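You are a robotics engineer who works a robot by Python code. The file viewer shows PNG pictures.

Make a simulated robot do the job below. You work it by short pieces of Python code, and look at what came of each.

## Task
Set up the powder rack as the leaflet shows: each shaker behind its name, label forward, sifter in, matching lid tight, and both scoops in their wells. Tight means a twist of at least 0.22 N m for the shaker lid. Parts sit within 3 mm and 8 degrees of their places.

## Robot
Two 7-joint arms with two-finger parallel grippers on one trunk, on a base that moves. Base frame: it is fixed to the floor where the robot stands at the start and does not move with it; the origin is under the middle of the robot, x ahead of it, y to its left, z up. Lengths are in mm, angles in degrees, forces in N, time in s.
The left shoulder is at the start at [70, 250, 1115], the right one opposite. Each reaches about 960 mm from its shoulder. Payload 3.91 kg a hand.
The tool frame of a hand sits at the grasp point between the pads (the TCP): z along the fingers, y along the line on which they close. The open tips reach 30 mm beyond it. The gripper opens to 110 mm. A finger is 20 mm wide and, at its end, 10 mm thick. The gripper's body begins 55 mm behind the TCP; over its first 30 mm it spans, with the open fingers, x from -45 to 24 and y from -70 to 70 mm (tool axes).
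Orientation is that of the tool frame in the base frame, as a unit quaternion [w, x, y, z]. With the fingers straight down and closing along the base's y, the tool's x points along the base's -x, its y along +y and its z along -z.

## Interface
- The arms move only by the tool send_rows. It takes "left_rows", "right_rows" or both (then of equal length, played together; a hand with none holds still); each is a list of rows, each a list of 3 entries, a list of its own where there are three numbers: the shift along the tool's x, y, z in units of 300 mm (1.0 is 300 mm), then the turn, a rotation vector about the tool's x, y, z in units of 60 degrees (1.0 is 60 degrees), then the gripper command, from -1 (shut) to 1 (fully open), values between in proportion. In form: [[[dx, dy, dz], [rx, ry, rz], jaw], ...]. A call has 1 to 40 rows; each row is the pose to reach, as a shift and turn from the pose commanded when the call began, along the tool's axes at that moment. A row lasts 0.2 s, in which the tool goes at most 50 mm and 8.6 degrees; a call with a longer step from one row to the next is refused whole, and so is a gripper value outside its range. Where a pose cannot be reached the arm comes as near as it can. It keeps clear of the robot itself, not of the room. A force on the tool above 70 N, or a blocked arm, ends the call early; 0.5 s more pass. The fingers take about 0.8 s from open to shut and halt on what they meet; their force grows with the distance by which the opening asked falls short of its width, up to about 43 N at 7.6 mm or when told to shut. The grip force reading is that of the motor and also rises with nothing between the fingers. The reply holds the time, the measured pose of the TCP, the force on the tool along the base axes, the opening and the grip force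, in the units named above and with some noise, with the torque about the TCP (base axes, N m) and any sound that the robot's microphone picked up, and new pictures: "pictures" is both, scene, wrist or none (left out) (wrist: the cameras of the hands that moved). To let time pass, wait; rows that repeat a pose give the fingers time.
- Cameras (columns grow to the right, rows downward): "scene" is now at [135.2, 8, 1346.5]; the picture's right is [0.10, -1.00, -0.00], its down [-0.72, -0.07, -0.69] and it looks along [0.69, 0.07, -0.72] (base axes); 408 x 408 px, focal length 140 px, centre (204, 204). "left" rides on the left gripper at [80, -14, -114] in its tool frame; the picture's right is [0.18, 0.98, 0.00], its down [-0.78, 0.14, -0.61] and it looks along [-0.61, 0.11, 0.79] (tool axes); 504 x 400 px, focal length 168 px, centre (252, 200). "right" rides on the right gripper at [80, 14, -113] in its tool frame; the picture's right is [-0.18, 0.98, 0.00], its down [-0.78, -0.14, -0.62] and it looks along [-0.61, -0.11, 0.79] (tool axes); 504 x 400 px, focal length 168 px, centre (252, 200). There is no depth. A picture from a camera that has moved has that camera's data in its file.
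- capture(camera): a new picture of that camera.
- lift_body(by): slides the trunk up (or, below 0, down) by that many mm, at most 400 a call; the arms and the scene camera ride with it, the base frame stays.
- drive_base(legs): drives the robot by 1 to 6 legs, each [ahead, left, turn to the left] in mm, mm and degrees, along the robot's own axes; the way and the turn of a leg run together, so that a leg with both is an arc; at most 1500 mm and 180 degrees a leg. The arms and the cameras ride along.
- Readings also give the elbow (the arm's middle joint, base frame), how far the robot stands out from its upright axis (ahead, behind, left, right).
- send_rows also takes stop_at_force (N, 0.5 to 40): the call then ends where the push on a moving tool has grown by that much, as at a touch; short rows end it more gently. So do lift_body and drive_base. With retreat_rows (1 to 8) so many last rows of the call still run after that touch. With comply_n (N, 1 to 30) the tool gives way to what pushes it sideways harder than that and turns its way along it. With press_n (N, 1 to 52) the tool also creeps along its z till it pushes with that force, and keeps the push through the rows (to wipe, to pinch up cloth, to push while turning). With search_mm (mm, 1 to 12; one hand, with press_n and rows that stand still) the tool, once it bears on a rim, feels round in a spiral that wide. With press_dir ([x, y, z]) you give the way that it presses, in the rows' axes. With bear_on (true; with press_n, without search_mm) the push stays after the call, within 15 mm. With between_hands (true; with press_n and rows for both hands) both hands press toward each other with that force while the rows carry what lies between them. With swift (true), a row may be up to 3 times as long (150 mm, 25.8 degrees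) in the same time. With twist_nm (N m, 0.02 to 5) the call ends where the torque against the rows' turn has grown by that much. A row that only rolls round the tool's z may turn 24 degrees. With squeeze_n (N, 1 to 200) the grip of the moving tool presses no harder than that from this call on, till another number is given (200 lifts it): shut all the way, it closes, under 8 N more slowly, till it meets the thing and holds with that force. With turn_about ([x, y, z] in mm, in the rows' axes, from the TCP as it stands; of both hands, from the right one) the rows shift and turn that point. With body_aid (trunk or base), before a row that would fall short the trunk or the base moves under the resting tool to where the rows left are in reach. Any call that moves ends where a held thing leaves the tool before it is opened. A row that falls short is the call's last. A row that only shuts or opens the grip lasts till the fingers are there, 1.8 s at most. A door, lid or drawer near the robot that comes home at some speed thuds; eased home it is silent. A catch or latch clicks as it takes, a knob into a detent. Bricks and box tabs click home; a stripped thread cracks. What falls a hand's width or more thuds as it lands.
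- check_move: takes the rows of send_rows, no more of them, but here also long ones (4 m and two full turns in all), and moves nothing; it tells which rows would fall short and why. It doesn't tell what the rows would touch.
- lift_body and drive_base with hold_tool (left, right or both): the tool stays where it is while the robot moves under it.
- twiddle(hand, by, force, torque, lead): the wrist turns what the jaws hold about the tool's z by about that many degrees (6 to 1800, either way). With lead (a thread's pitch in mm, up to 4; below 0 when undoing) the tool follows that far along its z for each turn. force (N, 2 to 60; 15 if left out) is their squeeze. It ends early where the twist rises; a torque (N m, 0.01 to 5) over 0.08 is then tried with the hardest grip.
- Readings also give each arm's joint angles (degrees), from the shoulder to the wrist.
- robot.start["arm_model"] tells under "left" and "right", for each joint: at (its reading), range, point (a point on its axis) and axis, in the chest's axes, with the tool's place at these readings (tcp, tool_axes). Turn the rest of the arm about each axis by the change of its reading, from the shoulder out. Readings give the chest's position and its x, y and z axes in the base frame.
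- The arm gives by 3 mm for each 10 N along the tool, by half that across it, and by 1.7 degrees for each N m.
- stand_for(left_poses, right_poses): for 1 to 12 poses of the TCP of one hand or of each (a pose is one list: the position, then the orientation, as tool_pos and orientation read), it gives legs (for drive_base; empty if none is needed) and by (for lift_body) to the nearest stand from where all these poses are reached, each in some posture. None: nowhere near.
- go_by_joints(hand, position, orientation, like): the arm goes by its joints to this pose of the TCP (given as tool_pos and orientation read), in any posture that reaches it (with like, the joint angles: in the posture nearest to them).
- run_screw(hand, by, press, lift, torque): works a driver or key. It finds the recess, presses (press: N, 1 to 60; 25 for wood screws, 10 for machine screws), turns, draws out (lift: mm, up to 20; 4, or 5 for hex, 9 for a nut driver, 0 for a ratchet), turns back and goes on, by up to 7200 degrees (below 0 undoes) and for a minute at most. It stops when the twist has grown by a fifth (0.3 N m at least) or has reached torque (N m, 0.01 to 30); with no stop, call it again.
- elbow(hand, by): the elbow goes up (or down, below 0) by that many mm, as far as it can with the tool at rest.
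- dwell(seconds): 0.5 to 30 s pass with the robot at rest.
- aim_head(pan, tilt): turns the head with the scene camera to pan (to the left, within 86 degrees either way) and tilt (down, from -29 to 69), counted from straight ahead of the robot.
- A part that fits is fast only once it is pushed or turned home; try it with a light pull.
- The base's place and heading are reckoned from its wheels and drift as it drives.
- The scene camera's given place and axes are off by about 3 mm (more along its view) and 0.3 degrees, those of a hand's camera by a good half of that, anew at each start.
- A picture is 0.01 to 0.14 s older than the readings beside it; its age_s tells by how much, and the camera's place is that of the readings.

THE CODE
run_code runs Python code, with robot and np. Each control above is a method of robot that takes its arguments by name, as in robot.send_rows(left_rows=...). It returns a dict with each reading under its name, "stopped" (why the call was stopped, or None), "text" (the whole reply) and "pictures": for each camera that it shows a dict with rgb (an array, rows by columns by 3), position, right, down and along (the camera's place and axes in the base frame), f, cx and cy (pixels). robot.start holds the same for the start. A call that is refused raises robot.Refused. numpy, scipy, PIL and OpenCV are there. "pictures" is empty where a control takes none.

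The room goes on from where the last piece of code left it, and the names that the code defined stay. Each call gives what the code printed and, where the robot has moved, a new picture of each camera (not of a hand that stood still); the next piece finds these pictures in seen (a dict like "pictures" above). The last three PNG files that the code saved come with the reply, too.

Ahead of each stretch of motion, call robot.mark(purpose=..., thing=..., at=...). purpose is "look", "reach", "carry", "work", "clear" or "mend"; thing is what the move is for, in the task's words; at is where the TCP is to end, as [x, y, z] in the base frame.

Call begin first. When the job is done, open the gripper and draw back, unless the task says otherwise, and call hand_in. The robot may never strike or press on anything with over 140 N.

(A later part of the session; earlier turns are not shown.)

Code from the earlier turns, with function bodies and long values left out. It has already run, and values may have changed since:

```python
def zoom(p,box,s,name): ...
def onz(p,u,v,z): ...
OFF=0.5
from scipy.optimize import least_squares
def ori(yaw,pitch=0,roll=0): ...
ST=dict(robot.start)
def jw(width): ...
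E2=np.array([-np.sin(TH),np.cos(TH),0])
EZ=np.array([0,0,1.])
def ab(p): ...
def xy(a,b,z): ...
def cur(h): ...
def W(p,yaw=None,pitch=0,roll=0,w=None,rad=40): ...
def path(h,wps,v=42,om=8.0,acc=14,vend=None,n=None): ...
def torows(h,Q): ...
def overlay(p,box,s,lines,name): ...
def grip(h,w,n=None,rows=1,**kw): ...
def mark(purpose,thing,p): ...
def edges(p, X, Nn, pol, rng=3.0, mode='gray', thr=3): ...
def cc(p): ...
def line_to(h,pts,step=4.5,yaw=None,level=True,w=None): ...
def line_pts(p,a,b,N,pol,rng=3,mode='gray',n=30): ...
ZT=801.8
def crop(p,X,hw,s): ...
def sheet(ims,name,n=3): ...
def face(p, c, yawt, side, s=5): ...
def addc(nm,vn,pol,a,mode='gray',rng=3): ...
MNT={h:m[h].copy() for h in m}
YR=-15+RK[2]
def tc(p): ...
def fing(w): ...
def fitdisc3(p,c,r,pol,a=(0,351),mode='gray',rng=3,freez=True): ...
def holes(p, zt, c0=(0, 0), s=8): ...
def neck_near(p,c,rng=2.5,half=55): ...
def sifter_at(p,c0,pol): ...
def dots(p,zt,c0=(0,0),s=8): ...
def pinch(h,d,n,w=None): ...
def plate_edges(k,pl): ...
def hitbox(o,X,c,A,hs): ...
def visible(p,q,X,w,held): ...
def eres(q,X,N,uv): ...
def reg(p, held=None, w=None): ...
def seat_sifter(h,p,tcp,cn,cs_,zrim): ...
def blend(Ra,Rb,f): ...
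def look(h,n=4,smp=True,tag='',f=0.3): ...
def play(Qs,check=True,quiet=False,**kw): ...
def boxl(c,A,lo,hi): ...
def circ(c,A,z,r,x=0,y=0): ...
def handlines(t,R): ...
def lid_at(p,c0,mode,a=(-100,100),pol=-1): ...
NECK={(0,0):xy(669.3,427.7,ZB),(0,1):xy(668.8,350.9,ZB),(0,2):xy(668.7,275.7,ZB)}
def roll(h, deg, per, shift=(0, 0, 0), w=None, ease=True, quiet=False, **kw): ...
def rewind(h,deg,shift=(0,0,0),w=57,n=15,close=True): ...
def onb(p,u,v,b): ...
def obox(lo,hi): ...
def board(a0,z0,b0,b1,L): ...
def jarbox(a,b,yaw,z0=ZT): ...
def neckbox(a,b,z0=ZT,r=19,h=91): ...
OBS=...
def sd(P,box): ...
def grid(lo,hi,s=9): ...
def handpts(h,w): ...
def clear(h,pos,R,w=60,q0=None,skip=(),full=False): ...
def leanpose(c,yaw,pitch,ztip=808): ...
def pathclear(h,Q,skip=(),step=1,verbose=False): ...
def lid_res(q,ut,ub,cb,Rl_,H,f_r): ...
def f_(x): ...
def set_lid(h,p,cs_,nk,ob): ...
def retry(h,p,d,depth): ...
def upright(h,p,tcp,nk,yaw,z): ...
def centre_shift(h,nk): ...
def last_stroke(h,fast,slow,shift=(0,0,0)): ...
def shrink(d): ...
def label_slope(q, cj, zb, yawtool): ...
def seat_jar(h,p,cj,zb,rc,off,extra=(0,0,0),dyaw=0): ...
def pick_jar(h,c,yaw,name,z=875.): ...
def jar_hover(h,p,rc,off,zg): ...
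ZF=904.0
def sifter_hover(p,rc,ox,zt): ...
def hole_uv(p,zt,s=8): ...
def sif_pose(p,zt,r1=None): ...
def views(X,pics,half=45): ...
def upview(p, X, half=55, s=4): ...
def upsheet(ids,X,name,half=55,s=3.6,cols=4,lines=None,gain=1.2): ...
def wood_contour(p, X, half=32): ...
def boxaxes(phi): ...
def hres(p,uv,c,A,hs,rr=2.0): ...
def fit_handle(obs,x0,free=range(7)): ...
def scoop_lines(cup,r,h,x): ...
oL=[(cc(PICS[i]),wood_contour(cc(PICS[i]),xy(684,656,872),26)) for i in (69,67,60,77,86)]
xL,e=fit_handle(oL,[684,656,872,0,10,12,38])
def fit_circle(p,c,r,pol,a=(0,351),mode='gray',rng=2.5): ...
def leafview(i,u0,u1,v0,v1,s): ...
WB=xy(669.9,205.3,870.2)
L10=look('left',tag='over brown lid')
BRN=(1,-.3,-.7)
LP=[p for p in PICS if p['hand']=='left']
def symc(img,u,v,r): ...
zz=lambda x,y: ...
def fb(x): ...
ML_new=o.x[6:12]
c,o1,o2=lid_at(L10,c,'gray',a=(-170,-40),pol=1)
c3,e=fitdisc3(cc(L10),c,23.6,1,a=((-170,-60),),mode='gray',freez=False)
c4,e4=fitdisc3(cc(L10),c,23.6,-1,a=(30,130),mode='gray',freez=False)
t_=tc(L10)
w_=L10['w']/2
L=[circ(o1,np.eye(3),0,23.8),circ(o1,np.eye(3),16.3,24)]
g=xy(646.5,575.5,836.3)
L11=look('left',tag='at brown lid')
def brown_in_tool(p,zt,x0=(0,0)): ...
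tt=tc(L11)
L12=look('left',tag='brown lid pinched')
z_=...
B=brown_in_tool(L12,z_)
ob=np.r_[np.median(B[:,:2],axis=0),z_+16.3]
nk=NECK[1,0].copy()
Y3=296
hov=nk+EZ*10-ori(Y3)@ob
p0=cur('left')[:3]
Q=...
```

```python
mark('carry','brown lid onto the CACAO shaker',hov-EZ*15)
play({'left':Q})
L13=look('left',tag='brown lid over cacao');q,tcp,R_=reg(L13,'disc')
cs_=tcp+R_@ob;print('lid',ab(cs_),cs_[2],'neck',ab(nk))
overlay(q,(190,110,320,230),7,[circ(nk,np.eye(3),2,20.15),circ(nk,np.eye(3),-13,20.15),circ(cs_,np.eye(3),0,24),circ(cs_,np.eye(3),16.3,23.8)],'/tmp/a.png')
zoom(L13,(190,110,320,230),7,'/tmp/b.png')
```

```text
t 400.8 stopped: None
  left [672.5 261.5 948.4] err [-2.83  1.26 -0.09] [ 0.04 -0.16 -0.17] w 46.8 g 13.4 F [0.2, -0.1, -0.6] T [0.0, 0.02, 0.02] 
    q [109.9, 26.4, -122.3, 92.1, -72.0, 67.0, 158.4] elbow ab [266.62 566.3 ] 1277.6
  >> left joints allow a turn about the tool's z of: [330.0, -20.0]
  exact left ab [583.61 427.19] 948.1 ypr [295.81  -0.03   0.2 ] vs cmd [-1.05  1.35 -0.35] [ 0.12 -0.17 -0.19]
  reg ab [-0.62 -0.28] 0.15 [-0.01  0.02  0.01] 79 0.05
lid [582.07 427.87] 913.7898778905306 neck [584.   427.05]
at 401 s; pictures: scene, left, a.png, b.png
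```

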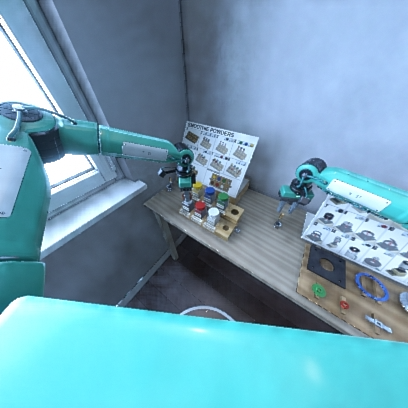

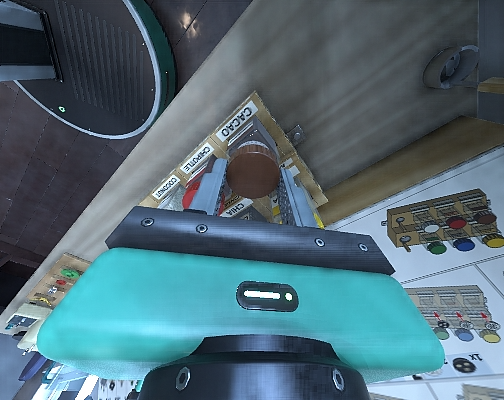

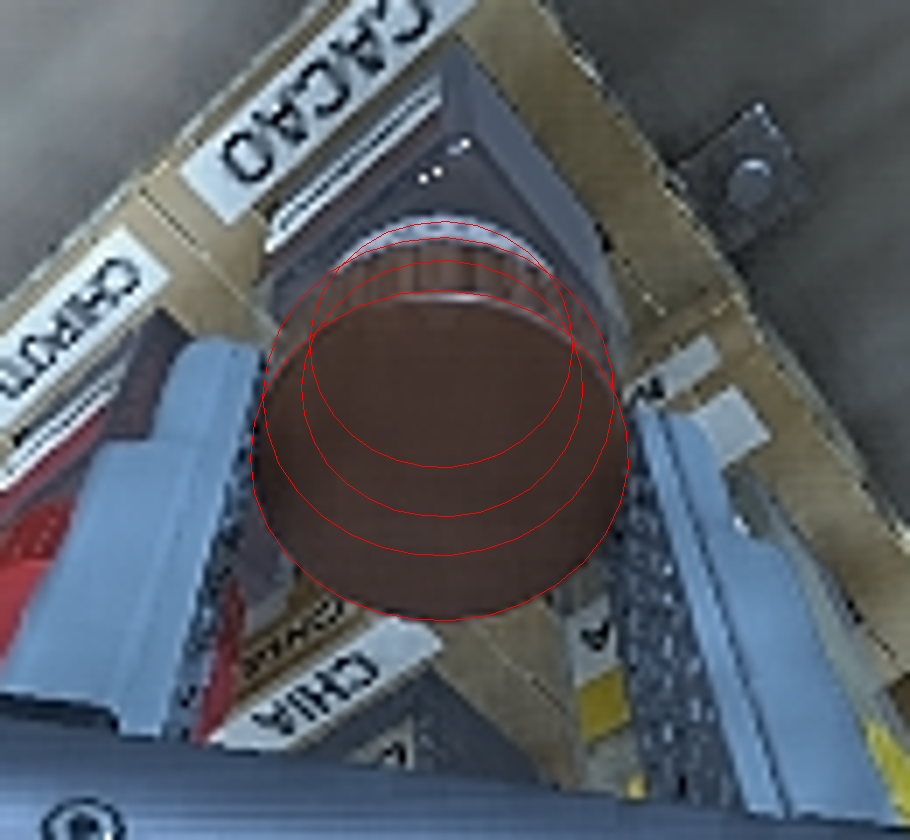

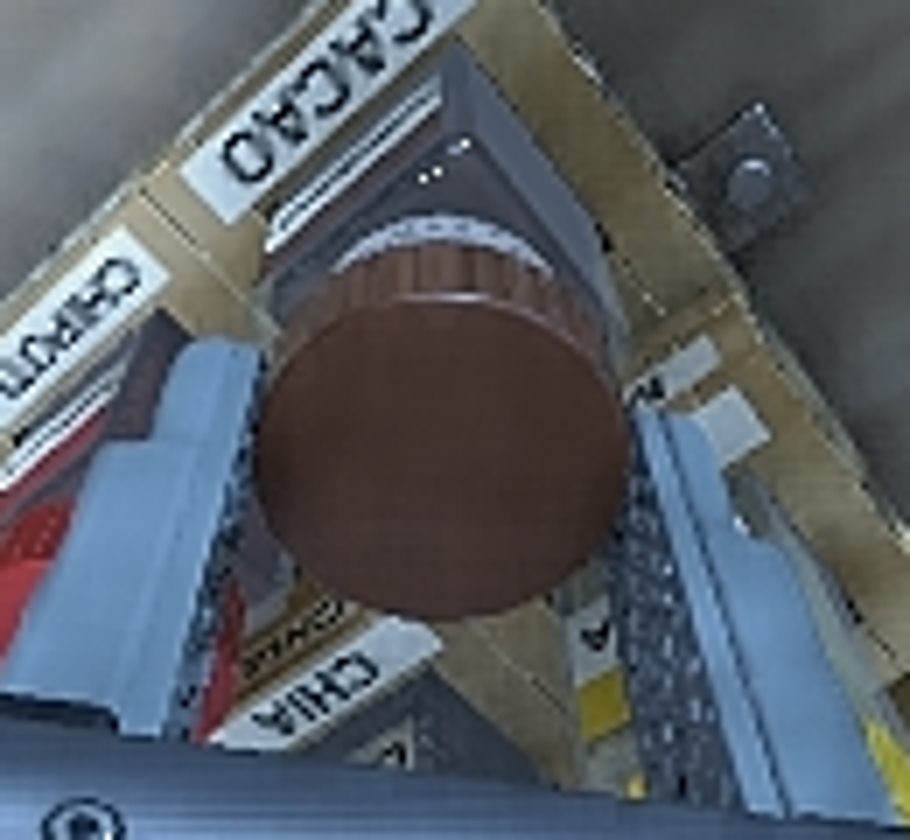

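```python
d=nk-cs_;d[2]=0
play({'left':line_to('left',[L13['tcp']+d*0.85-EZ*4.5],step=2.6,level=False)})
L14=look('left',tag='brown low');q,tcp,R_=reg(L14,'disc');cs_=tcp+R_@ob;print('lid',ab(cs_),cs_[2],'neck',ab(nk))
d=nk-cs_;d[2]=0
if np.linalg.norm(d)<0.4: d*=0
L15,q,tcp,c2=set_lid('left',L14,cs_,np.r_[(cs_+d*0.75)[:2],ZF],ob)
zoom(L15,(190,110,320,230),7,'/tmp/a.png')
```

```text
t 401.6 stopped: None
  left [673.8 260.4 943.6] err [-1.89 -0.09 -0.04] [ 0.   -0.11 -0.11] w 46.8 g 13.7 F [0.5, 0.0, -1.1] T [0.0, 0.0, 0.04] 
    q [109.6, 25.8, -123.0, 91.6, -71.9, 66.2, 158.3] elbow ab [266.22 565.47] 1278.8
  >> left joints allow a turn about the tool's z of: [330.0, -20.0]
  exact left ab [583.6  425.66] 944.5 ypr [295.8    0.03   0.12] vs cmd [-1.81 -0.38  0.81] [-0.01 -0.08 -0.14]
  reg ab [1.37 0.79] -0.82 [ 0.03 -0.04  0.01] 80 0.06
lid [584.18 427.49] 909.1472967655804 neck [584.   427.05]
t 403.6 stopped: stopped in row 7 (left hand): the force on the tool changed by as much as was asked; the commanded pose now lies on the row's line, as far along as the tool got
  left [674.  260.6 932.7] err [0. 0. 0.] [-0.09 -0.02 -0.07] w 46.8 g 13.3 F [-0.5, 0.0, -0.7] T [-0.01, 0.02, 0.01] 
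    q [108.6, 25.6, -123.4, 91.5, -72.6, 65.3, 158.6] elbow ab [270.19 564.57] 1271.9
  >> left joints allow a turn about the tool's z of: [330.0, -20.0]
  >> stopped in row 7 (left hand): the force on the tool changed by as much as was asked; the commanded pose now lies on the row's line, as far along as the tool got
  exact left ab [584.66 426.36] 931.9 ypr [295.85   0.04   0.18] vs cmd [ 1.09 -0.09 -0.78] [ 0.01 -0.11 -0.05]
  reg ab [ 0.13 -0.1 ] 0.25 [-0.   -0.   -0.02] 75 0.08
lid [583.91 427.19] neck [584.04 427.16] depth 8.31
at 404 s; pictures: scene, left, a.png
```

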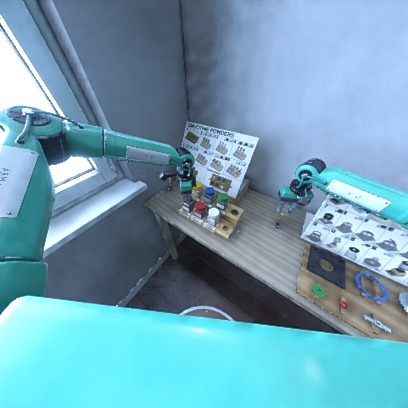

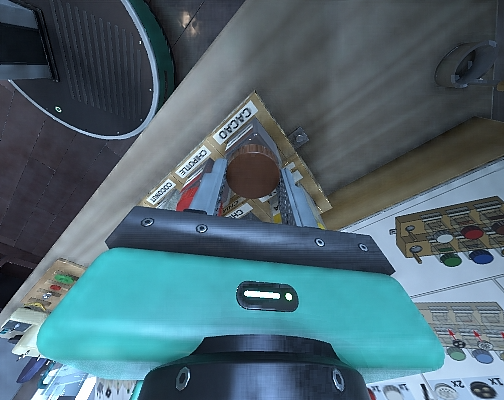

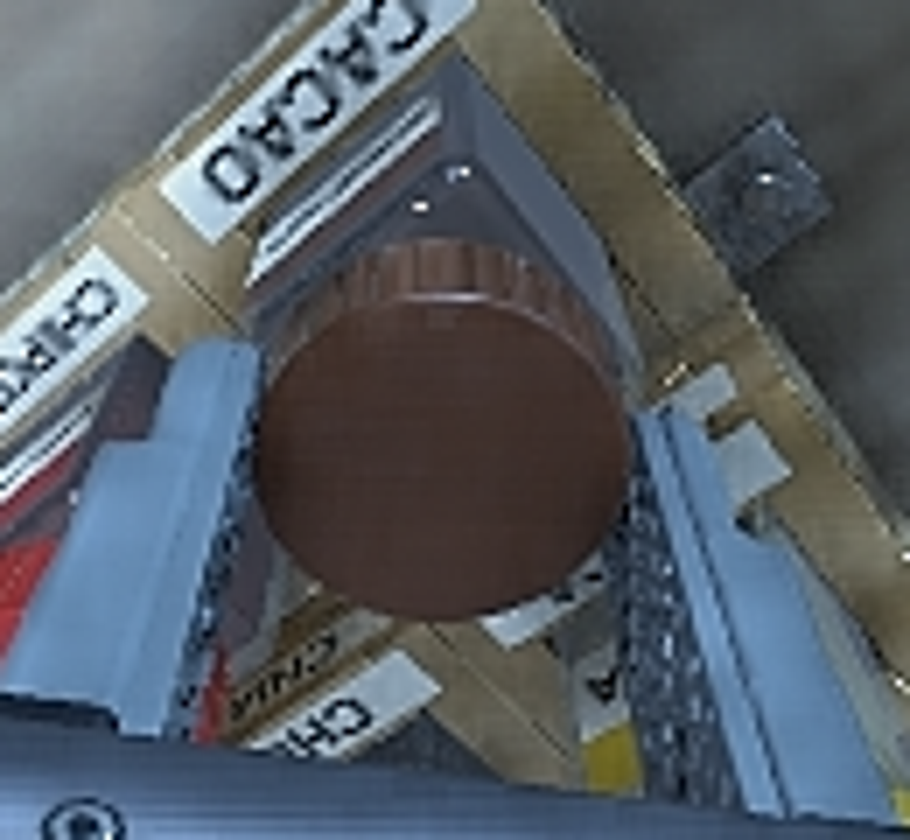

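```python
mark('work','screw the brown lid tight on CACAO',np.r_[nk[:2],927])
r=roll('left',318,20,press_n=4,twist_nm=0.15,turn_about=[1.2,0,0])
```

```text
t 407.4 stopped: None
  left [675.1 261.7 928.4] err [0. 0. 0.] [ 0.03 -0.14  0.22] w 46.8 g 13.2 F [0.7, 1.1, 3.0] T [0.03, 0.04, 0.05] 
    q [93.9, 30.9, -102.0, 91.2, -87.2, 79.7, -156.5] elbow ab [256.85 590.39] 1185.7
  >> left joints allow a turn about the tool's z of: [10.0, -330.0]
  turned 318 yaw -22.1
at 407 s; pictures: scene, left
```

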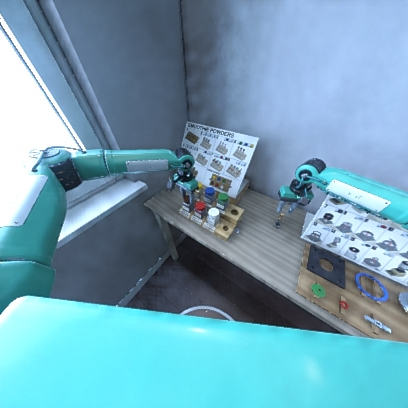

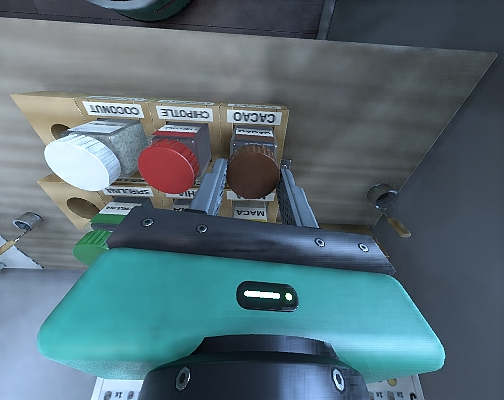

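```python
d,tcp=centre_shift('left',nk)
sh=d*0.85+EZ*1.2;sh*=min(1,1.85/np.linalg.norm(sh))
rewind('left',318,sh)
assert 45<ST['left_width']<48.5
r=roll('left',318,20,press_n=4,twist_nm=0.15)
assert not r['stopped']
d,tcp=centre_shift('left',nk)
# big scoop from the close views
oL2=[(cc(p),wood_contour(cc(p),xy(682.7,650.3,870),26)) for p in (L10,L11,L12)]
xL2,e=fit_handle(oL+oL2,xL);print(xL2,e)
for p in (L10,L11,L12):
    c_,r_,e,n=fit_circle(cc(p),xy(667,653,824),18.8,-1,a=(20,310));print('cupL',ab(c_),round(r_,2),round(e,2),n)
overlay(cc(L11),(270,30,450,160),6,scoop_lines(np.r_[c_[:2],ZT],r_,22.2,xL2),'/tmp/a.png')
```

```text
exact left ab [585.83 426.48] 928.6 ypr [-21.9    0.21   0.15] vs cmd [ 1.15 -1.38  0.23] [ 0.02 -0.14  0.22]
  reg ab [-0.53 -0.04] 0.72 [-0.02  0.02  0.02] 91 0.13
  tcp [585.27 426.42] 929.3 shift [-1.27  0.63]
t 412.5 stopped: None
  left [674.1 260.2 929.3] err [-1.24 -0.92 -0.53] [-0.07 -0.11  0.04] w 46.5 g 12.5 F [0.1, -0.2, -0.3] T [-0.05, 0.06, 0.01] 
    q [100.1, 29.4, -111.1, 91.5, -81.6, 73.5, 161.0] elbow ab [258.37 584.7 ] 1222.2
  >> left joints allow a turn about the tool's z of: [330.0, -10.0]
t 416.3 stopped: None
  left [674.3 261.2 927.2] err [0. 0. 0.] [-0.06  0.03  0.04] w 46.5 g 12.8 F [-1.3, -0.4, 3.8] T [-0.02, -0.02, 0.05] 
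    q [91.2, 31.3, -98.7, 91.2, -89.4, 81.7, -156.7] elbow ab [254.29 592.61] 1173.0
  >> left joints allow a turn about the tool's z of: [10.0, -330.0]
  turned 318 yaw -22.1
  exact left ab [583.98 426.97] 926.4 ypr [-22.15   0.04   0.08] vs cmd [ 0.29  0.07 -0.78] [ 0.02  0.08 -0.1 ]
  reg ab [ 0.22 -0.25] 0.3 [-0.03 -0.    0.07] 87 0.15
  tcp [584.21 426.76] 926.7 shift [-0.21  0.29]
[672.52 640.04 883.22  -6.45   0.07  77.6   81.28] 0.014499191253833033
cupL [665.19 652.67] 18.91 0.07 36
cupL [666.05 653.46] 18.96 0.06 39
cupL [665.84 652.95] 18.83 0.04 39
at 416 s; pictures: scene, a.png
```

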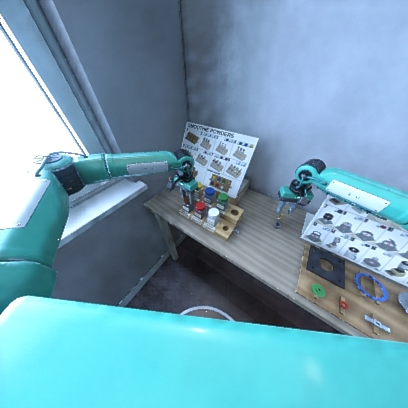

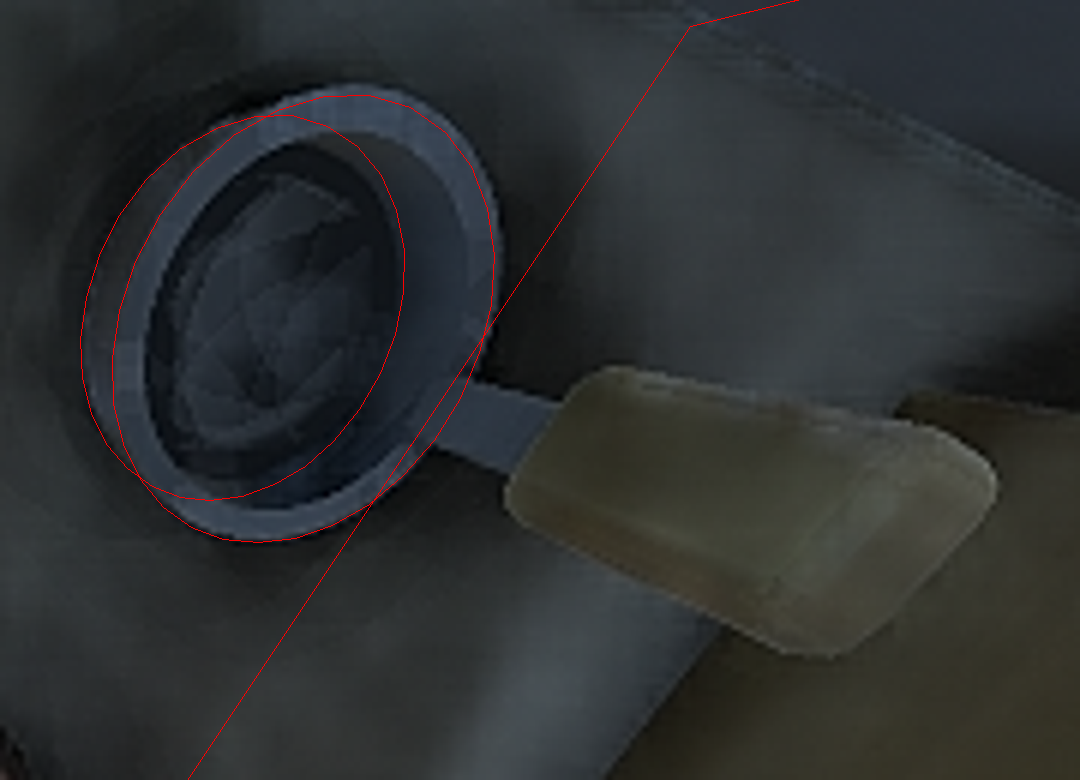

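```python
pts=np.array([(505,495),(522,463),(560,405),(590,375),(620,366),(700,381),(800,401),(890,420),(935,428),(975,455),(997,488),(985,520),(930,578),(870,635),(835,656),(790,652),(720,622),(640,582),(560,544),(520,520)],float)/6+[270,30]-0.5+OFF
xL2,e=fit_handle(oL+[(cc(L11),pts)]*2,xL);print(xL2,e)
xL3,e=fit_handle([(cc(L11),pts)],[*xL2[:4],8,12,34],free=(0,1,2,3));print(xL3,e)
c_,r_,e,n=fit_circle(cc(L11),xy(666,653,824),18.8,-1,a=(20,310))
overlay(cc(L11),(270,30,450,160),6,scoop_lines(np.r_[c_[:2],ZT],r_,22.2,xL3),'/tmp/a.png')
print('phi',np.degrees(np.arctan2(*(xL3[:2]-ab(c_))[::-1])),np.linalg.norm(xL3[:2]-ab(c_)))
hL=xy(682.5,650.5,884)
for yaw in (67,):
  for pitch in (0,5,10):
    R2=ori(yaw,pitch);o=clear('left',hL,R2,36,full=True,skip=('scoopL',),q0=[92,22,-115,55,-75,70,-100]);print(yaw,pitch,o[2][:4],round(o[1],1),o[0].round(),ab(o[3]).round(),o[3][2].round())
for yaw in (-15,):
    o=clear('left',WB-E2*16+EZ*58,ori(yaw),20,full=True,skip=('rackb',),q0=[95,22,-105,90,-85,75,-150]);print(yaw,o[2][:4],round(o[1],1),o[0].round(),ab(o[3]).round(),o[3][2].round())
```

```text
[684.34 652.34 867.01  -6.18   8.56  12.13  35.31] 0.33810070514478874
[682.24 652.41 869.03  -3.8    8.    12.    34.  ] 0.12705945248563055
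phi -3.7106251816465563 16.221497306837726
67 0 [(11.0, 'wrist', 'lwall'), (19.0, 'fore', 'lwall'), (20.0, 'motor', 'lwall'), (35.0, 'flange', 'lwall')] 0.0 [  87.   13. -112.   25.  -70.   78. -118.] [346. 510.] 1142.0
67 5 [(26.0, 'motor', 'lwall'), (27.0, 'wrist', 'lwall'), (35.0, 'fore', 'lwall'), (36.0, 'fing', 'stand1')] 0.0 [  89.   16. -115.   32.  -74.   74. -112.] [336. 523.] 1154.0
67 10 [(31.0, 'motor', 'lwall'), (36.0, 'fing', 'stand1'), (43.0, 'wrist', 'lwall'), (44.0, 'body', 'leaf1')] 0.0 [  91.   17. -117.   38.  -78.   71. -106.] [330. 529.] 1164.0
-15 [(38.0, 'body', 'jar02'), (40.0, 'fing', 'jar02'), (47.0, 'motor', 'jar02'), (65.0, 'fing', 'jar12')] 0.0 [  94.   -0. -103.   75.  -83.   78. -135.] [398. 431.] 1190.0
at 416 s; pictures: a.png
```

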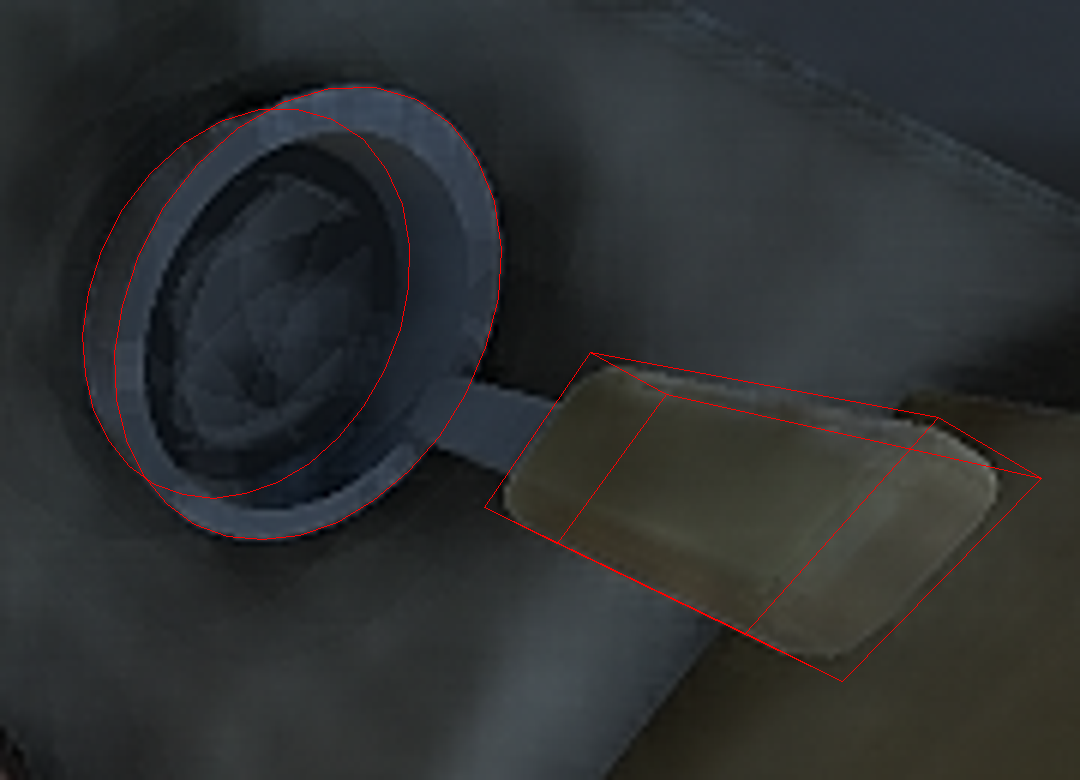

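```python
rewind('left',150,shrink(d)+EZ*1.4,n=22)
assert 44<ST['left_width']<48.5
r=last_stroke('left',55,96)
L16=look('left',tag='brown tight');q,tcp,R_=reg(L16,'disc');print(ab(tcp),tcp[2])
```

```text
t 419.6 stopped: None
  left [674.9 262.  926. ] err [ 0.39  0.51 -1.82] [-0.35 -0.24  0.13] w 46.6 g 19.2 F [-0.1, -0.1, -0.8] T [0.0, -0.03, 0.03] 
    q [90.5, 31.5, -98.5, 91.3, -89.9, 81.3, -6.5] elbow ab [251.68 593.05] 1170.8
  >> left joints allow a turn about the tool's z of: [160.0, -180.0]
t 423.0 stopped: stopped in row 12 (left hand): the torque grew by the amount asked; the commanded pose is now the measured one
  left [673.6 262.1 926. ] err [0. 0. 0.] [-0.36  0.39 -0.02] w 46.6 g 18.8 F [0.5, -1.1, -0.4] T [-0.04, -0.1, -0.03] 
    q [89.4, 31.5, -97.0, 91.2, -90.6, 82.5, -102.7] elbow ab [251.04 596.6 ] 1163.9
  >> left joints allow a turn about the tool's z of: [60.0, -270.0]
  >> stopped in row 12 (left hand): the torque grew by the amount asked; the commanded pose is now the measured one
  turned 95.9 yaw 32.0
  exact left ab [584.9  426.05] 926.5 ypr [32.01 -0.26 -0.21] vs cmd [ 1.64 -1.95  0.52] [-0.36  0.24 -0.06]
  reg ab [-1.08 -0.23] -1.44 [ 0.03  0.04 -0.03] 93 0.09
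[583.78 425.83] 925.0631792819585
at 423 s; pictures: scene, left
```

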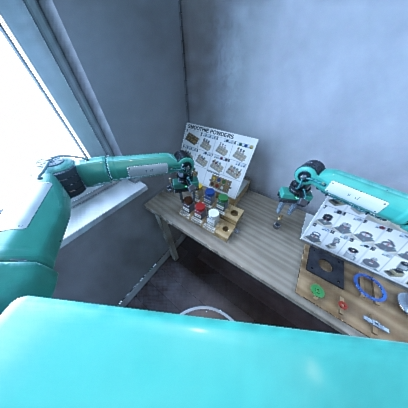

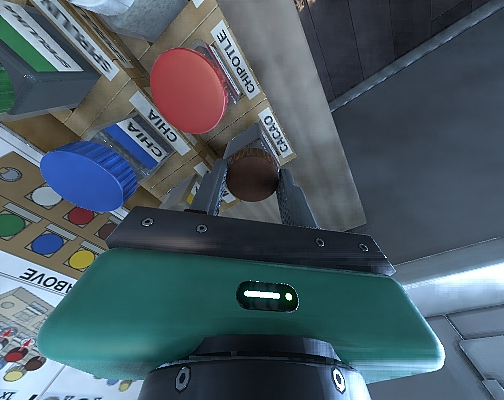

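```python
mark('clear','brown lid on CACAO',L16['tcp'])
grip('left',57)
L17=look('left',tag='brown released')
OBS['jar10']=(np.r_[nk[:2],862],OBS['jar10'][1],np.array([24,24,49.]))
YL,PL_=71,7
RL=ori(YL,PL_);mid=xy(682.3,652.0,869);gL=mid-RL[:,2]*15.5;hov=gL-RL[:,2]*46
Q=path('left',[W(xy(585,432,985),35,0,w=57,rad=35),W(xy(630,550,1000),55,4,w=42,rad=70),W(hov-RL[:,2]*28,YL,PL_,w=32,rad=35),W(hov,YL,PL_,w=32)])
print(pathclear('left',Q,skip=('jar10',),verbose=True))
print(robot.check_move(left_rows=torows('left',np.vstack([Q,np.r_[gL,YL,PL_,0,jw(32)]])))['text'])
```

```text
t 423.5 stopped: None
  left [673.3 262.6 926. ] err [-1.94  2.45 -0.52] [-0.26  0.32 -0.  ] w 56.6 g 0.2 F [0.2, 0.1, -0.2] T [0.02, 0.01, -0.01] 
    q [89.4, 31.6, -97.0, 91.2, -90.6, 82.5, -102.7] elbow ab [251.04 596.6 ] 1163.9
  >> left joints allow a turn about the tool's z of: [60.0, -270.0]
  exact left ab [584.36 426.51] 926.5 ypr [32.02 -0.28 -0.21] vs cmd [-0.41  0.59 -0.04] [-0.26  0.18 -0.03]
0 [(18.0, 'fing', 'jar11'), (23.0, 'fing', 'jar00')] 0 -103.0 [255. 591.] 1168.0
1 [(23.0, 'fing', 'jar00'), (25.0, 'fing', 'jar11')] 0 -102.0 [253. 592.] 1178.0
2 [(18.0, 'fing', 'jar00'), (48.0, 'elbow', 'lwall')] 0 -101.0 [250. 593.] 1192.0
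3 [(21.0, 'fing', 'jar00'), (48.0, 'elbow', 'lwall')] 0 -100.0 [250. 593.] 1195.0
4 [(50.0, 'elbow', 'lwall'), (53.0, 'fing', 'jar00')] 0 -99.0 [254. 591.] 1197.0
5 [(57.0, 'elbow', 'lwall'), (85.0, 'fore', 'lwall')] 0 -99.0 [265. 584.] 1194.0
6 [(68.0, 'fing', 'scoopL'), (69.0, 'elbow', 'lwall')] 0 -99.0 [282. 572.] 1187.0
7 [(50.0, 'fing', 'scoopL'), (55.0, 'motor', 'lwall')] 0 -101.0 [302. 556.] 1178.0
8 [(32.0, 'fing', 'scoopL'), (41.0, 'motor', 'lwall')] 0 -102.0 [316. 544.] 1168.0
9 [(18.0, 'fing', 'scoopL'), (37.0, 'motor', 'lwall')] 0 -103.0 [321. 539.] 1160.0
10 [(13.0, 'fing', 'scoopL'), (36.0, 'motor', 'lwall')] 0 -103.0 [321. 538.] 1157.0
([((13.0, 'fing', 'scoopL'), 10), ((18.0, 'fing', 'jar00'), 2), ((18.0, 'fing', 'jar11'), 0)], array([  88.,   19.,  -98.,   38.,  -91.,   82., -103.]))
every row is in reach
at 424 s; pictures: scene, left
```

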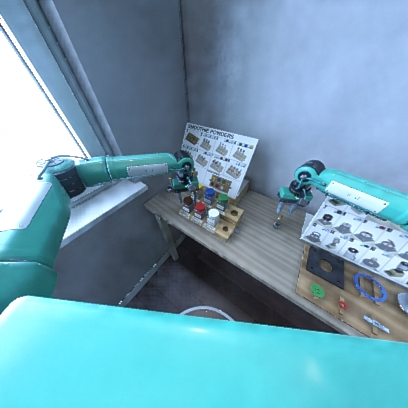

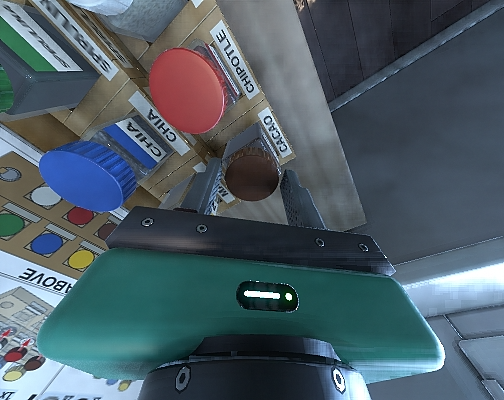

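```python
mark('reach','big scoop',gL)
play({'left':Q})
L18=look('left',tag='over big scoop');q=cc(L18)
c_,r_,e,n=fit_circle(q,xy(666,653.3,824),18.8,-1,a=(60,300));print('cupL',ab(c_),round(r_,2),round(e,2),n)
try:
    x_,e=fit_handle([(q,wood_contour(q,xy(682.3,652.2,876),22))],xL3,free=(0,1));print(x_,e)
except Exception as ex: print(ex);x_=xL3
qq=dict(q);qq['rgb']=np.clip(q['rgb']*1.6,0,255).astype(np.uint8)
overlay(qq,(190,100,310,210),8,scoop_lines(np.r_[c_[:2],ZT],r_,22.2,x_),'/tmp/a.png')
```

```text
t 426.5 stopped: None
  left [823.8 447.1 926.9] err [-1.56  1.   -3.14] [-0.01  0.52 -0.05] w 32.3 g 0.0 F [-0.2, 0.5, 0.0] T [0.01, -0.03, 0.02] 
    q [88.1, 20.2, -96.4, 41.0, -92.7, 82.7, -102.0] elbow ab [313.53 547.3 ] 1156.7
  >> left joints allow a turn about the tool's z of: [70.0, -270.0]
  exact left ab [681.82 646.11] 926.9 ypr [70.84  6.84  0.4 ] vs cmd [ 0.45  1.52 -3.16] [-0.02  0.43 -0.11]
cupL [667.43 654.95] 18.94 0.3 34
[683.41 652.64 869.03  -3.8    8.    12.    34.  ] 0.3216769567432699
at 427 s; pictures: scene, left, a.png
```

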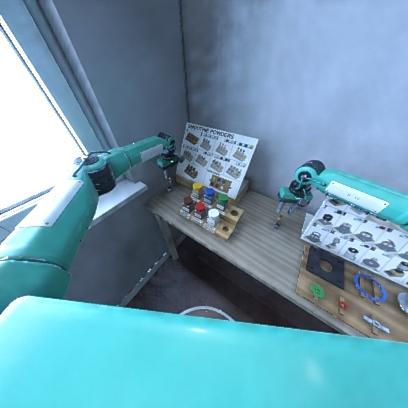

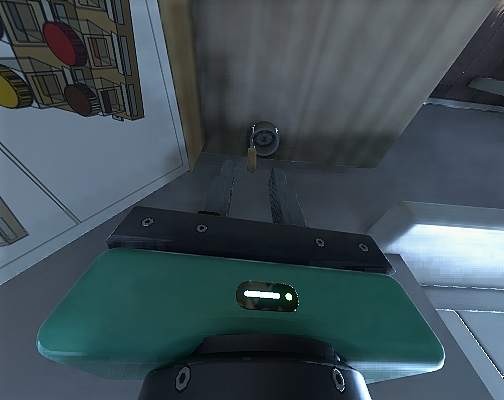

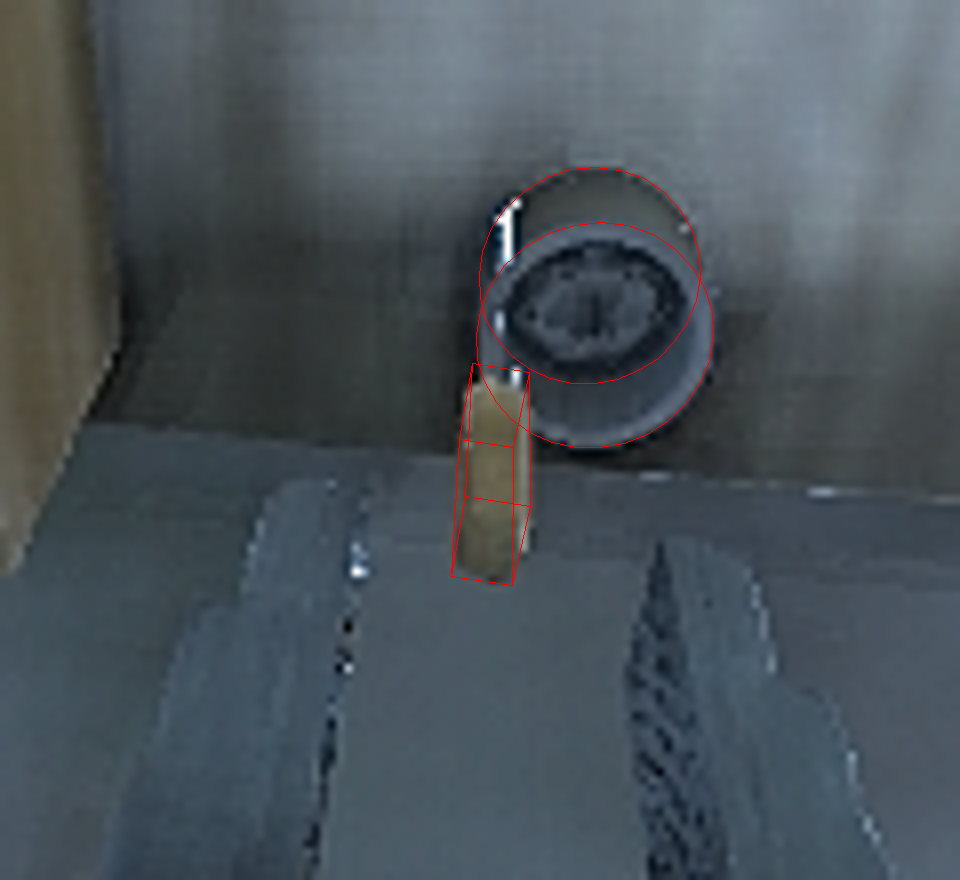

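```python
mid=xy(683.2,653.3,869);gL=mid-RL[:,2]*15.5
play({'left':path('left',[W(gL,YL,PL_,w=24)],v=18,acc=7)})
L19=look('left',tag='at big scoop');q=cc(L19)
c_,r_,e,n=fit_circle(q,xy(667,654.5,824),18.8,-1,a=(100,300));print('cupL',ab(c_),round(r_,2),round(e,2),n)
try:
    x_,e=fit_handle([(q,wood_contour(q,xy(683.2,653.3,876),18))],[683.2,653.3,869,-4,8,12,34],free=(0,1));print(x_,e,L19['R'].T@(xy(*x_[:3])-L19['tcp']))
except Exception as ex: print(ex)
qq=dict(q);qq['rgb']=np.clip(q['rgb']*1.6,0,255).astype(np.uint8)
overlay(qq,(195,115,315,225),8,scoop_lines(np.r_[c_[:2],ZT],r_,22.2,x_),'/tmp/a.png')
```

```text
t 428.9 stopped: None
  left [825.5 449.5 885.1] err [-2.89 -2.93  0.72] [-0.08  0.05 -0.24] w 24.6 g 0.0 F [-0.8, -0.7, -0.5] T [-0.04, 0.04, -0.02] 
    q [84.8, 18.8, -96.7, 37.7, -93.2, 79.2, -103.5] elbow ab [319.66 537.96] 1132.3
  >> left joints allow a turn about the tool's z of: [60.0, -270.0]
  exact left ab [683.72 648.7 ] 885.2 ypr [70.87  6.91  0.05] vs cmd [-0.07 -2.8   0.81] [-0.07  0.08 -0.13]
cupL [668.03 653.81] 19.1 0.2 27
[683.73 651.96 869.    -4.     8.    12.    34.  ] 0.47342770535345147 [-1.28  0.22 16.47]
at 429 s; pictures: scene, left, a.png
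```

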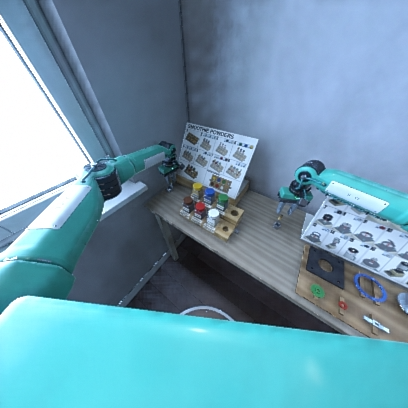

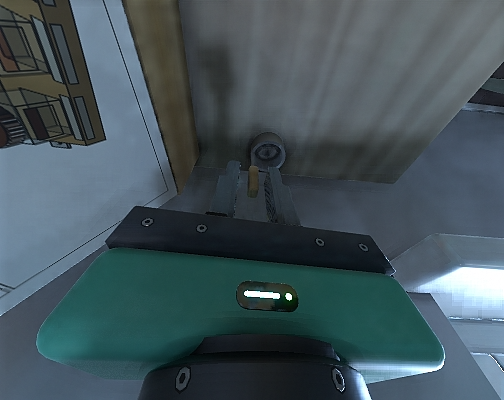

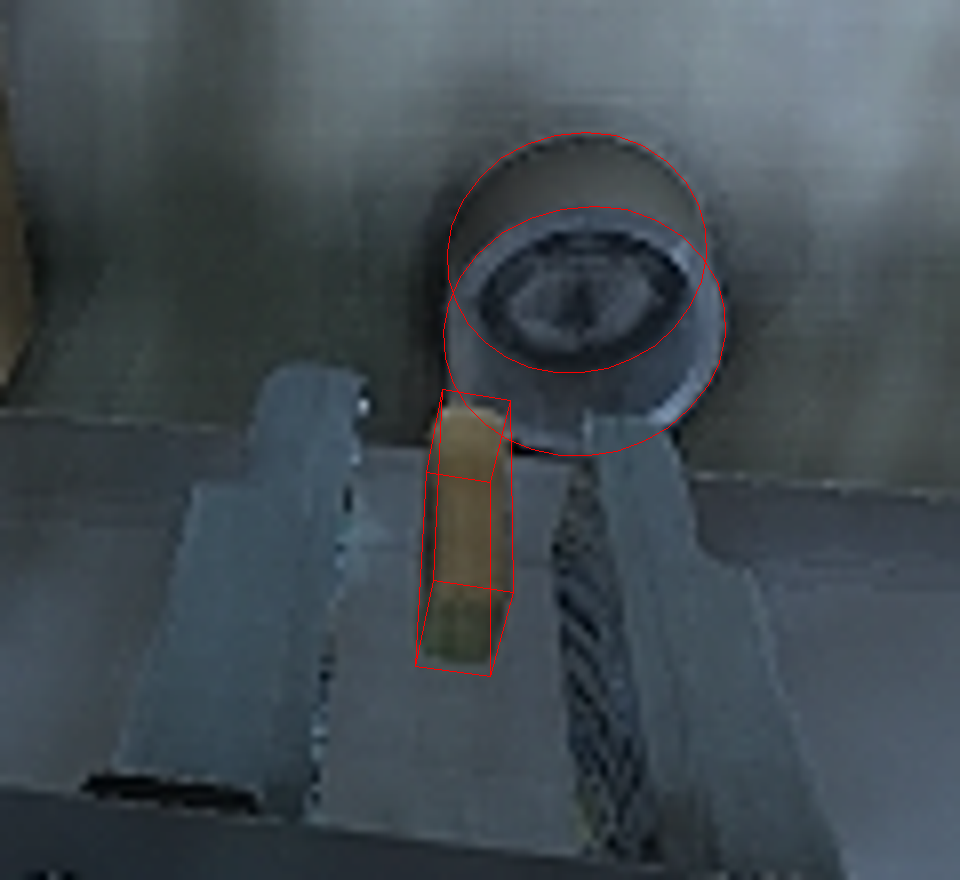

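```python
pinch('left',np.zeros(3),22)
L20=look('left',tag='big scoop pinched');q=cc(L20)
c_,r_,e,n=fit_circle(q,xy(668,653.8,824),18.8,-1,a=(120,320));print('cupL',ab(c_),round(r_,2),round(e,2),n)
cb,e=fitdisc3(q,np.r_[c_[:2],ZT],18.7,1,a=(180,320),freez=False);print(ab(cb),e)
for p_,X in ((L19,xy(668.03,653.81,824)),(L20,c_)): print(p_['R'].T@(X-p_['tcp']))
obL=L20['R'].T@(np.r_[c_[:2],ZT]-L20['tcp']);upL=L20['R'].T@EZ;print(obL,upL)
qq=dict(q);qq['rgb']=np.clip(q['rgb']*1.8,0,255).astype(np.uint8)
overlay(qq,(215,115,315,205),9,[circ(np.r_[c_[:2],ZT],np.eye(3),h_,r_) for h_ in (0,22.2)],'/tmp/a.png');zoom(qq,(215,115,315,205),9,'/tmp/b.png')
```

```text
t 430.0 stopped: None
  left [826.7 452.  884.5] err [-1.62  2.37 -0.7 ] [ 0.1  -0.01 -0.14] w 8.4 g 25.1 F [-0.3, -0.1, -0.3] T [0.01, 0.01, -0.01] 
    q [84.8, 19.0, -96.8, 38.1, -93.4, 79.0, -103.3] elbow ab [319.84 538.84] 1133.8
  >> left joints allow a turn about the tool's z of: [60.0, -270.0]
  exact left ab [682.6  648.99] 884.9 ypr [70.93  7.06  0.08] vs cmd [-1.01  0.58 -0.27] [ 0.11  0.03 -0.02]
cupL [668.66 652.61] 17.95 0.21 30
[666.66 652.58] 0.4404921759810182
[ 3.42 15.97 61.25]
[ 4.9  14.08 60.81]
[ 7.63 14.04 82.84] [-0.12  0.   -0.99]
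at 430 s; pictures: scene, left, a.png, b.png
```

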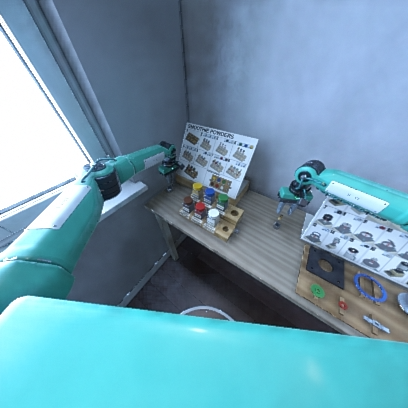

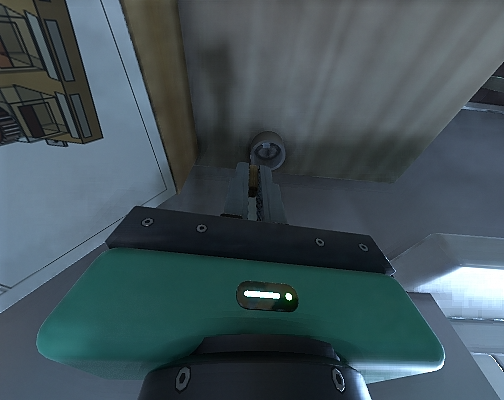

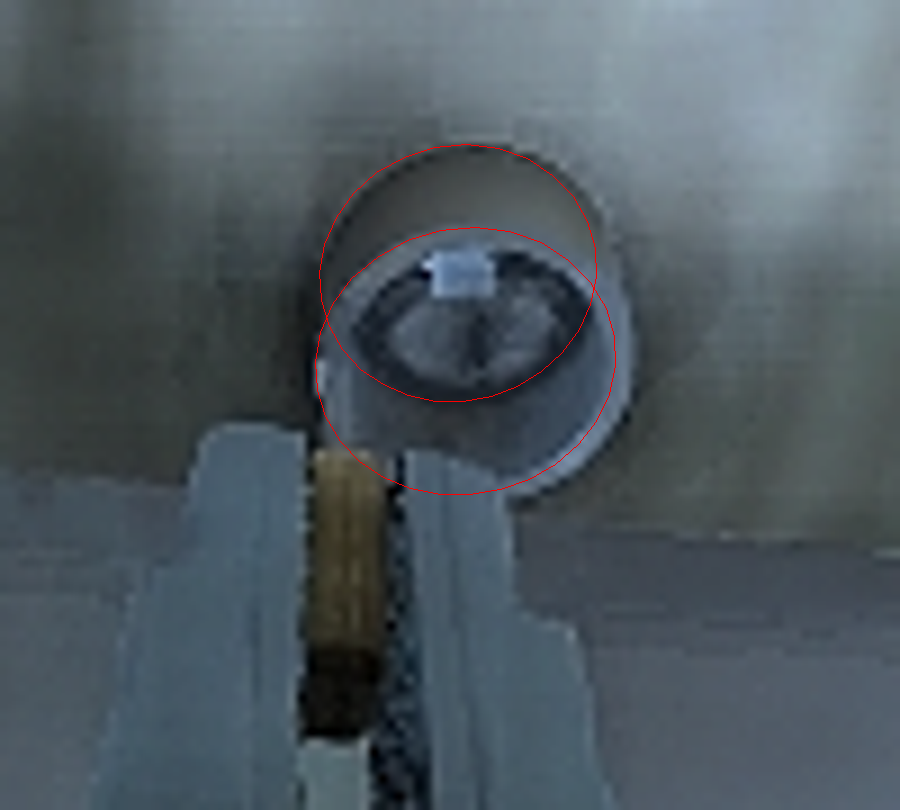

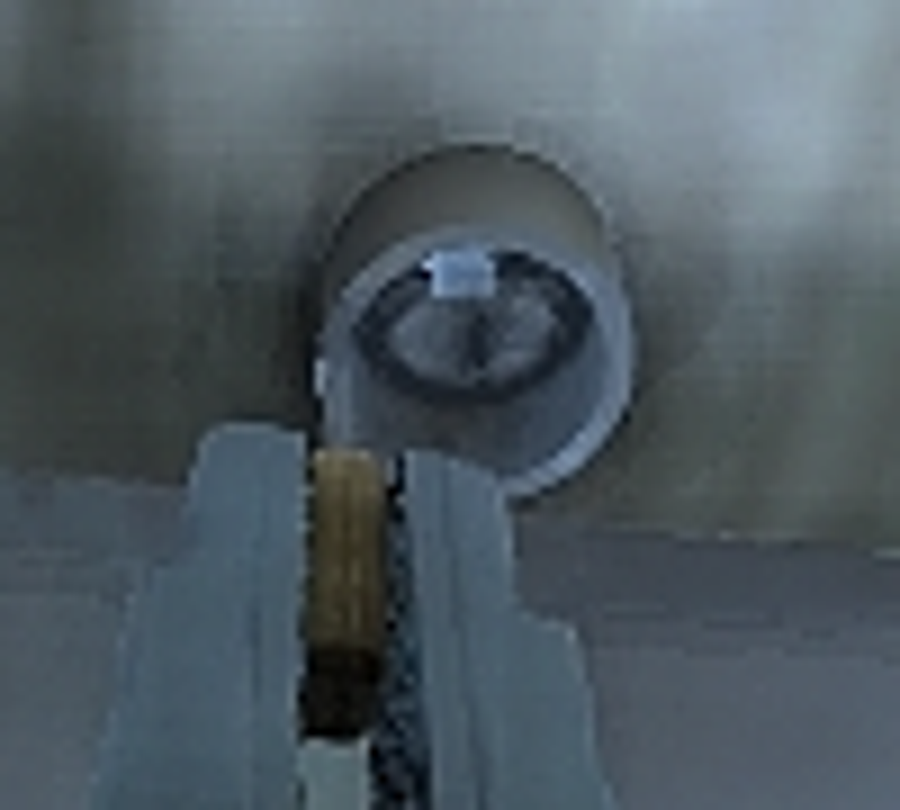

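```python
def man(pts,box,s): return np.array(pts,float)/s+box[:2]-0.5+OFF
top=man([(636,350),(627,400),(592,450),(532,492),(317,385),(322,345),(470,227),(400,245),(560,245)],(215,115),9)
bot=man([(480,143),(400,166),(570,169),(608,222),(345,217),(440,148),(530,149)],(215,115),9)
PT=np.array([onz(q,u,v,824) for u,v in top]);PB=np.array([onz(q,u,v,ZT) for u,v in bot])
o=least_squares(lambda x:np.r_[np.linalg.norm(PT[:,:2]-x[:2],axis=1)-x[2],np.linalg.norm(PB[:,:2]-x[:2],axis=1)-x[2]],[*c_[:2],18.8]);print(ab(np.r_[o.x[:2],0]),o.x[2],o.fun)
obL=L20['R'].T@(np.r_[o.x[:2],ZT]-L20['tcp']);print(obL)
YT=YR;RT=ori(YT,PL_);hov=WB+EZ*9-RT@obL;p0=cur('left')[:3];print(ab(hov),hov[2])
Q=path('left',[W(p0+EZ*60-E2*12,YL,PL_,rad=45),W(xy(668,540,1065),58,PL_,rad=80),W(np.r_[hov[:2],1068]+E2*10,YT+8,PL_,rad=55),W(hov,YT,PL_)],vend=0.5)
print(pathclear('left',Q,skip=('scoopL',),verbose=True))
for x in Q:
    cb=x[:3]+ori(*x[3:6])@obL;P=np.array(circ(cb,np.eye(3),0,19))
    print(ab(cb).round(),cb[2].round(),sorted((round(float(sd(P,b).min())),k) for k,b in OBS.items() if k!='scoopL')[:2])
print(robot.check_move(left_rows=torows('left',Q))['text'],ST['right_elbow'])
```

```text
[667.13 652.94] 18.785441170980622 [ 0.15 -0.03 -0.45 -0.09  0.49  0.17 -0.15  0.22 -0.33 -0.17 -0.47  0.51
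  0.36 -0.22 -0.23  0.24]
[ 7.4  15.59 82.87]
[667.25 189.69] 962.3550341881639
0 [(33.0, 'motor', 'lwall'), (37.0, 'wrist', 'lwall')] 0 -105.0 [327. 531.] 1135.0
1 [(38.0, 'motor', 'lwall'), (41.0, 'wrist', 'lwall')] 0 -103.0 [323. 536.] 1146.0
2 [(49.0, 'motor', 'lwall'), (53.0, 'wrist', 'lwall')] 0 -101.0 [316. 544.] 1163.0
3 [(69.0, 'motor', 'lwall'), (74.0, 'wrist', 'lwall')] 0 -100.0 [307. 552.] 1182.0
4 [(84.0, 'elbow', 'lwall'), (92.0, 'motor', 'lwall')] 0 -99.0 [300. 557.] 1199.0
5 [(82.0, 'elbow', 'lwall'), (110.0, 'fore', 'lwall')] 0 -98.0 [296. 559.] 1214.0
6 [(84.0, 'elbow', 'lwall'), (97.0, 'fing', 'jar00')] 0 -99.0 [296. 557.] 1224.0
7 [(88.0, 'elbow', 'lwall'), (90.0, 'fing', 'jar00')] 0 -101.0 [300. 553.] 1229.0
8 [(90.0, 'fing', 'jar00'), (95.0, 'elbow', 'lwall')] 0 -104.0 [307. 546.] 1231.0
9 [(90.0, 'fing', 'jar00'), (90.0, 'fing', 'jar01')] 0 -106.0 [317. 537.] 1232.0
10 [(91.0, 'fing', 'jar01'), (97.0, 'fing', 'jar00')] 0 -109.0 [328. 525.] 1233.0
11 [(91.0, 'fing', 'jar01'), (91.0, 'fing', 'jar02')] 0 -113.0 [341. 511.] 1233.0
12 [(91.0, 'fing', 'jar02'), (99.0, 'fing', 'jar01')] 0 -116.0 [355. 493.] 1234.0
13 [(89.0, 'fing', 'jar02'), (118.0, 'fing', 'jar01')] 0 -121.0 [369. 474.] 1233.0
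14 [(76.0, 'fing', 'jar02'), (119.0, 'fing', 'jar12')] 0 -124.0 [379. 460.] 1223.0
15 [(58.0, 'fing', 'jar02'), (100.0, 'fing', 'jar12')] 0 -127.0 [384. 457.] 1207.0
16 [(46.0, 'fing', 'jar02'), (84.0, 'fing', 'jar12')] 0 -128.0 [385. 456.] 1195.0
17 [(44.0, 'fing', 'jar02'), (75.0, 'fing', 'rackb')] 0 -129.0 [386. 455.] 1185.0
18 [(45.0, 'fing', 'jar02'), (64.0, 'fing', 'rackb')] 0 -130.0 [386. 455.] 1180.0
19 [(45.0, 'fing', 'jar02'), (60.0, 'fing', 'rackb')] 0 -130.0 [387. 455.] 1177.0
([((33.0, 'motor', 'lwall'), 0), ((38.0, 'motor', 'lwall'), 1), ((44.0, 'fing', 'jar02'), 17)], array([  91.,    4.,  -94.,   82.,  -94.,   81., -130.]))
[667. 651.] 809.0 [(51, 'lwall'), (64, 'stand1')]
[667. 647.] 829.0 [(55, 'lwall'), (64, 'stand1')]
[666. 636.] 861.0 [(65, 'stand1'), (66, 'lwall')]
[663. 615.] 895.0 [(71, 'stand1'), (78, 'leaf1')]
[660. 590.] 927.0 [(89, 'stand1'), (95, 'leaf1')]
[657. 561.] 954.0 [(91, 'jar00'), (109, 'stand1')]
[656. 526.] 973.0 [(63, 'jar00'), (93, 'jar10')]
[656. 488.] 982.0 [(41, 'jar00'), (82, 'jar10')]
[657. 449.] 983.0 [(38, 'jar00'), (67, 'jar01')]
[658. 410.] 983.0 [(38, 'jar00'), (41, 'jar01')]
[660. 370.] 983.0 [(38, 'jar01'), (41, 'jar00')]
[662. 330.] 984.0 [(39, 'jar01'), (41, 'jar02')]
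[664. 290.] 984.0 [(39, 'jar02'), (43, 'jar01')]
[666. 250.] 982.0 [(37, 'jar02'), (69, 'jar01')]
[668. 221.] 963.0 [(21, 'jar02'), (70, 'jar12')]
[669. 211.] 934.0 [(22, 'jar02'), (58, 'jar12')]
[669. 208.] 911.0 [(24, 'jar02'), (40, 'rackb')]
[670. 207.] 894.0 [(23, 'rackb'), (26, 'jar02')]
[670. 206.] 883.0 [(12, 'rackb'), (27, 'jar02')]
[670. 205.] 879.0 [(8, 'rackb'), (27, 'jar02')]
every row is in reach [540.2, -498.3, 1133.1]
at 430 s; pictures: scene
```

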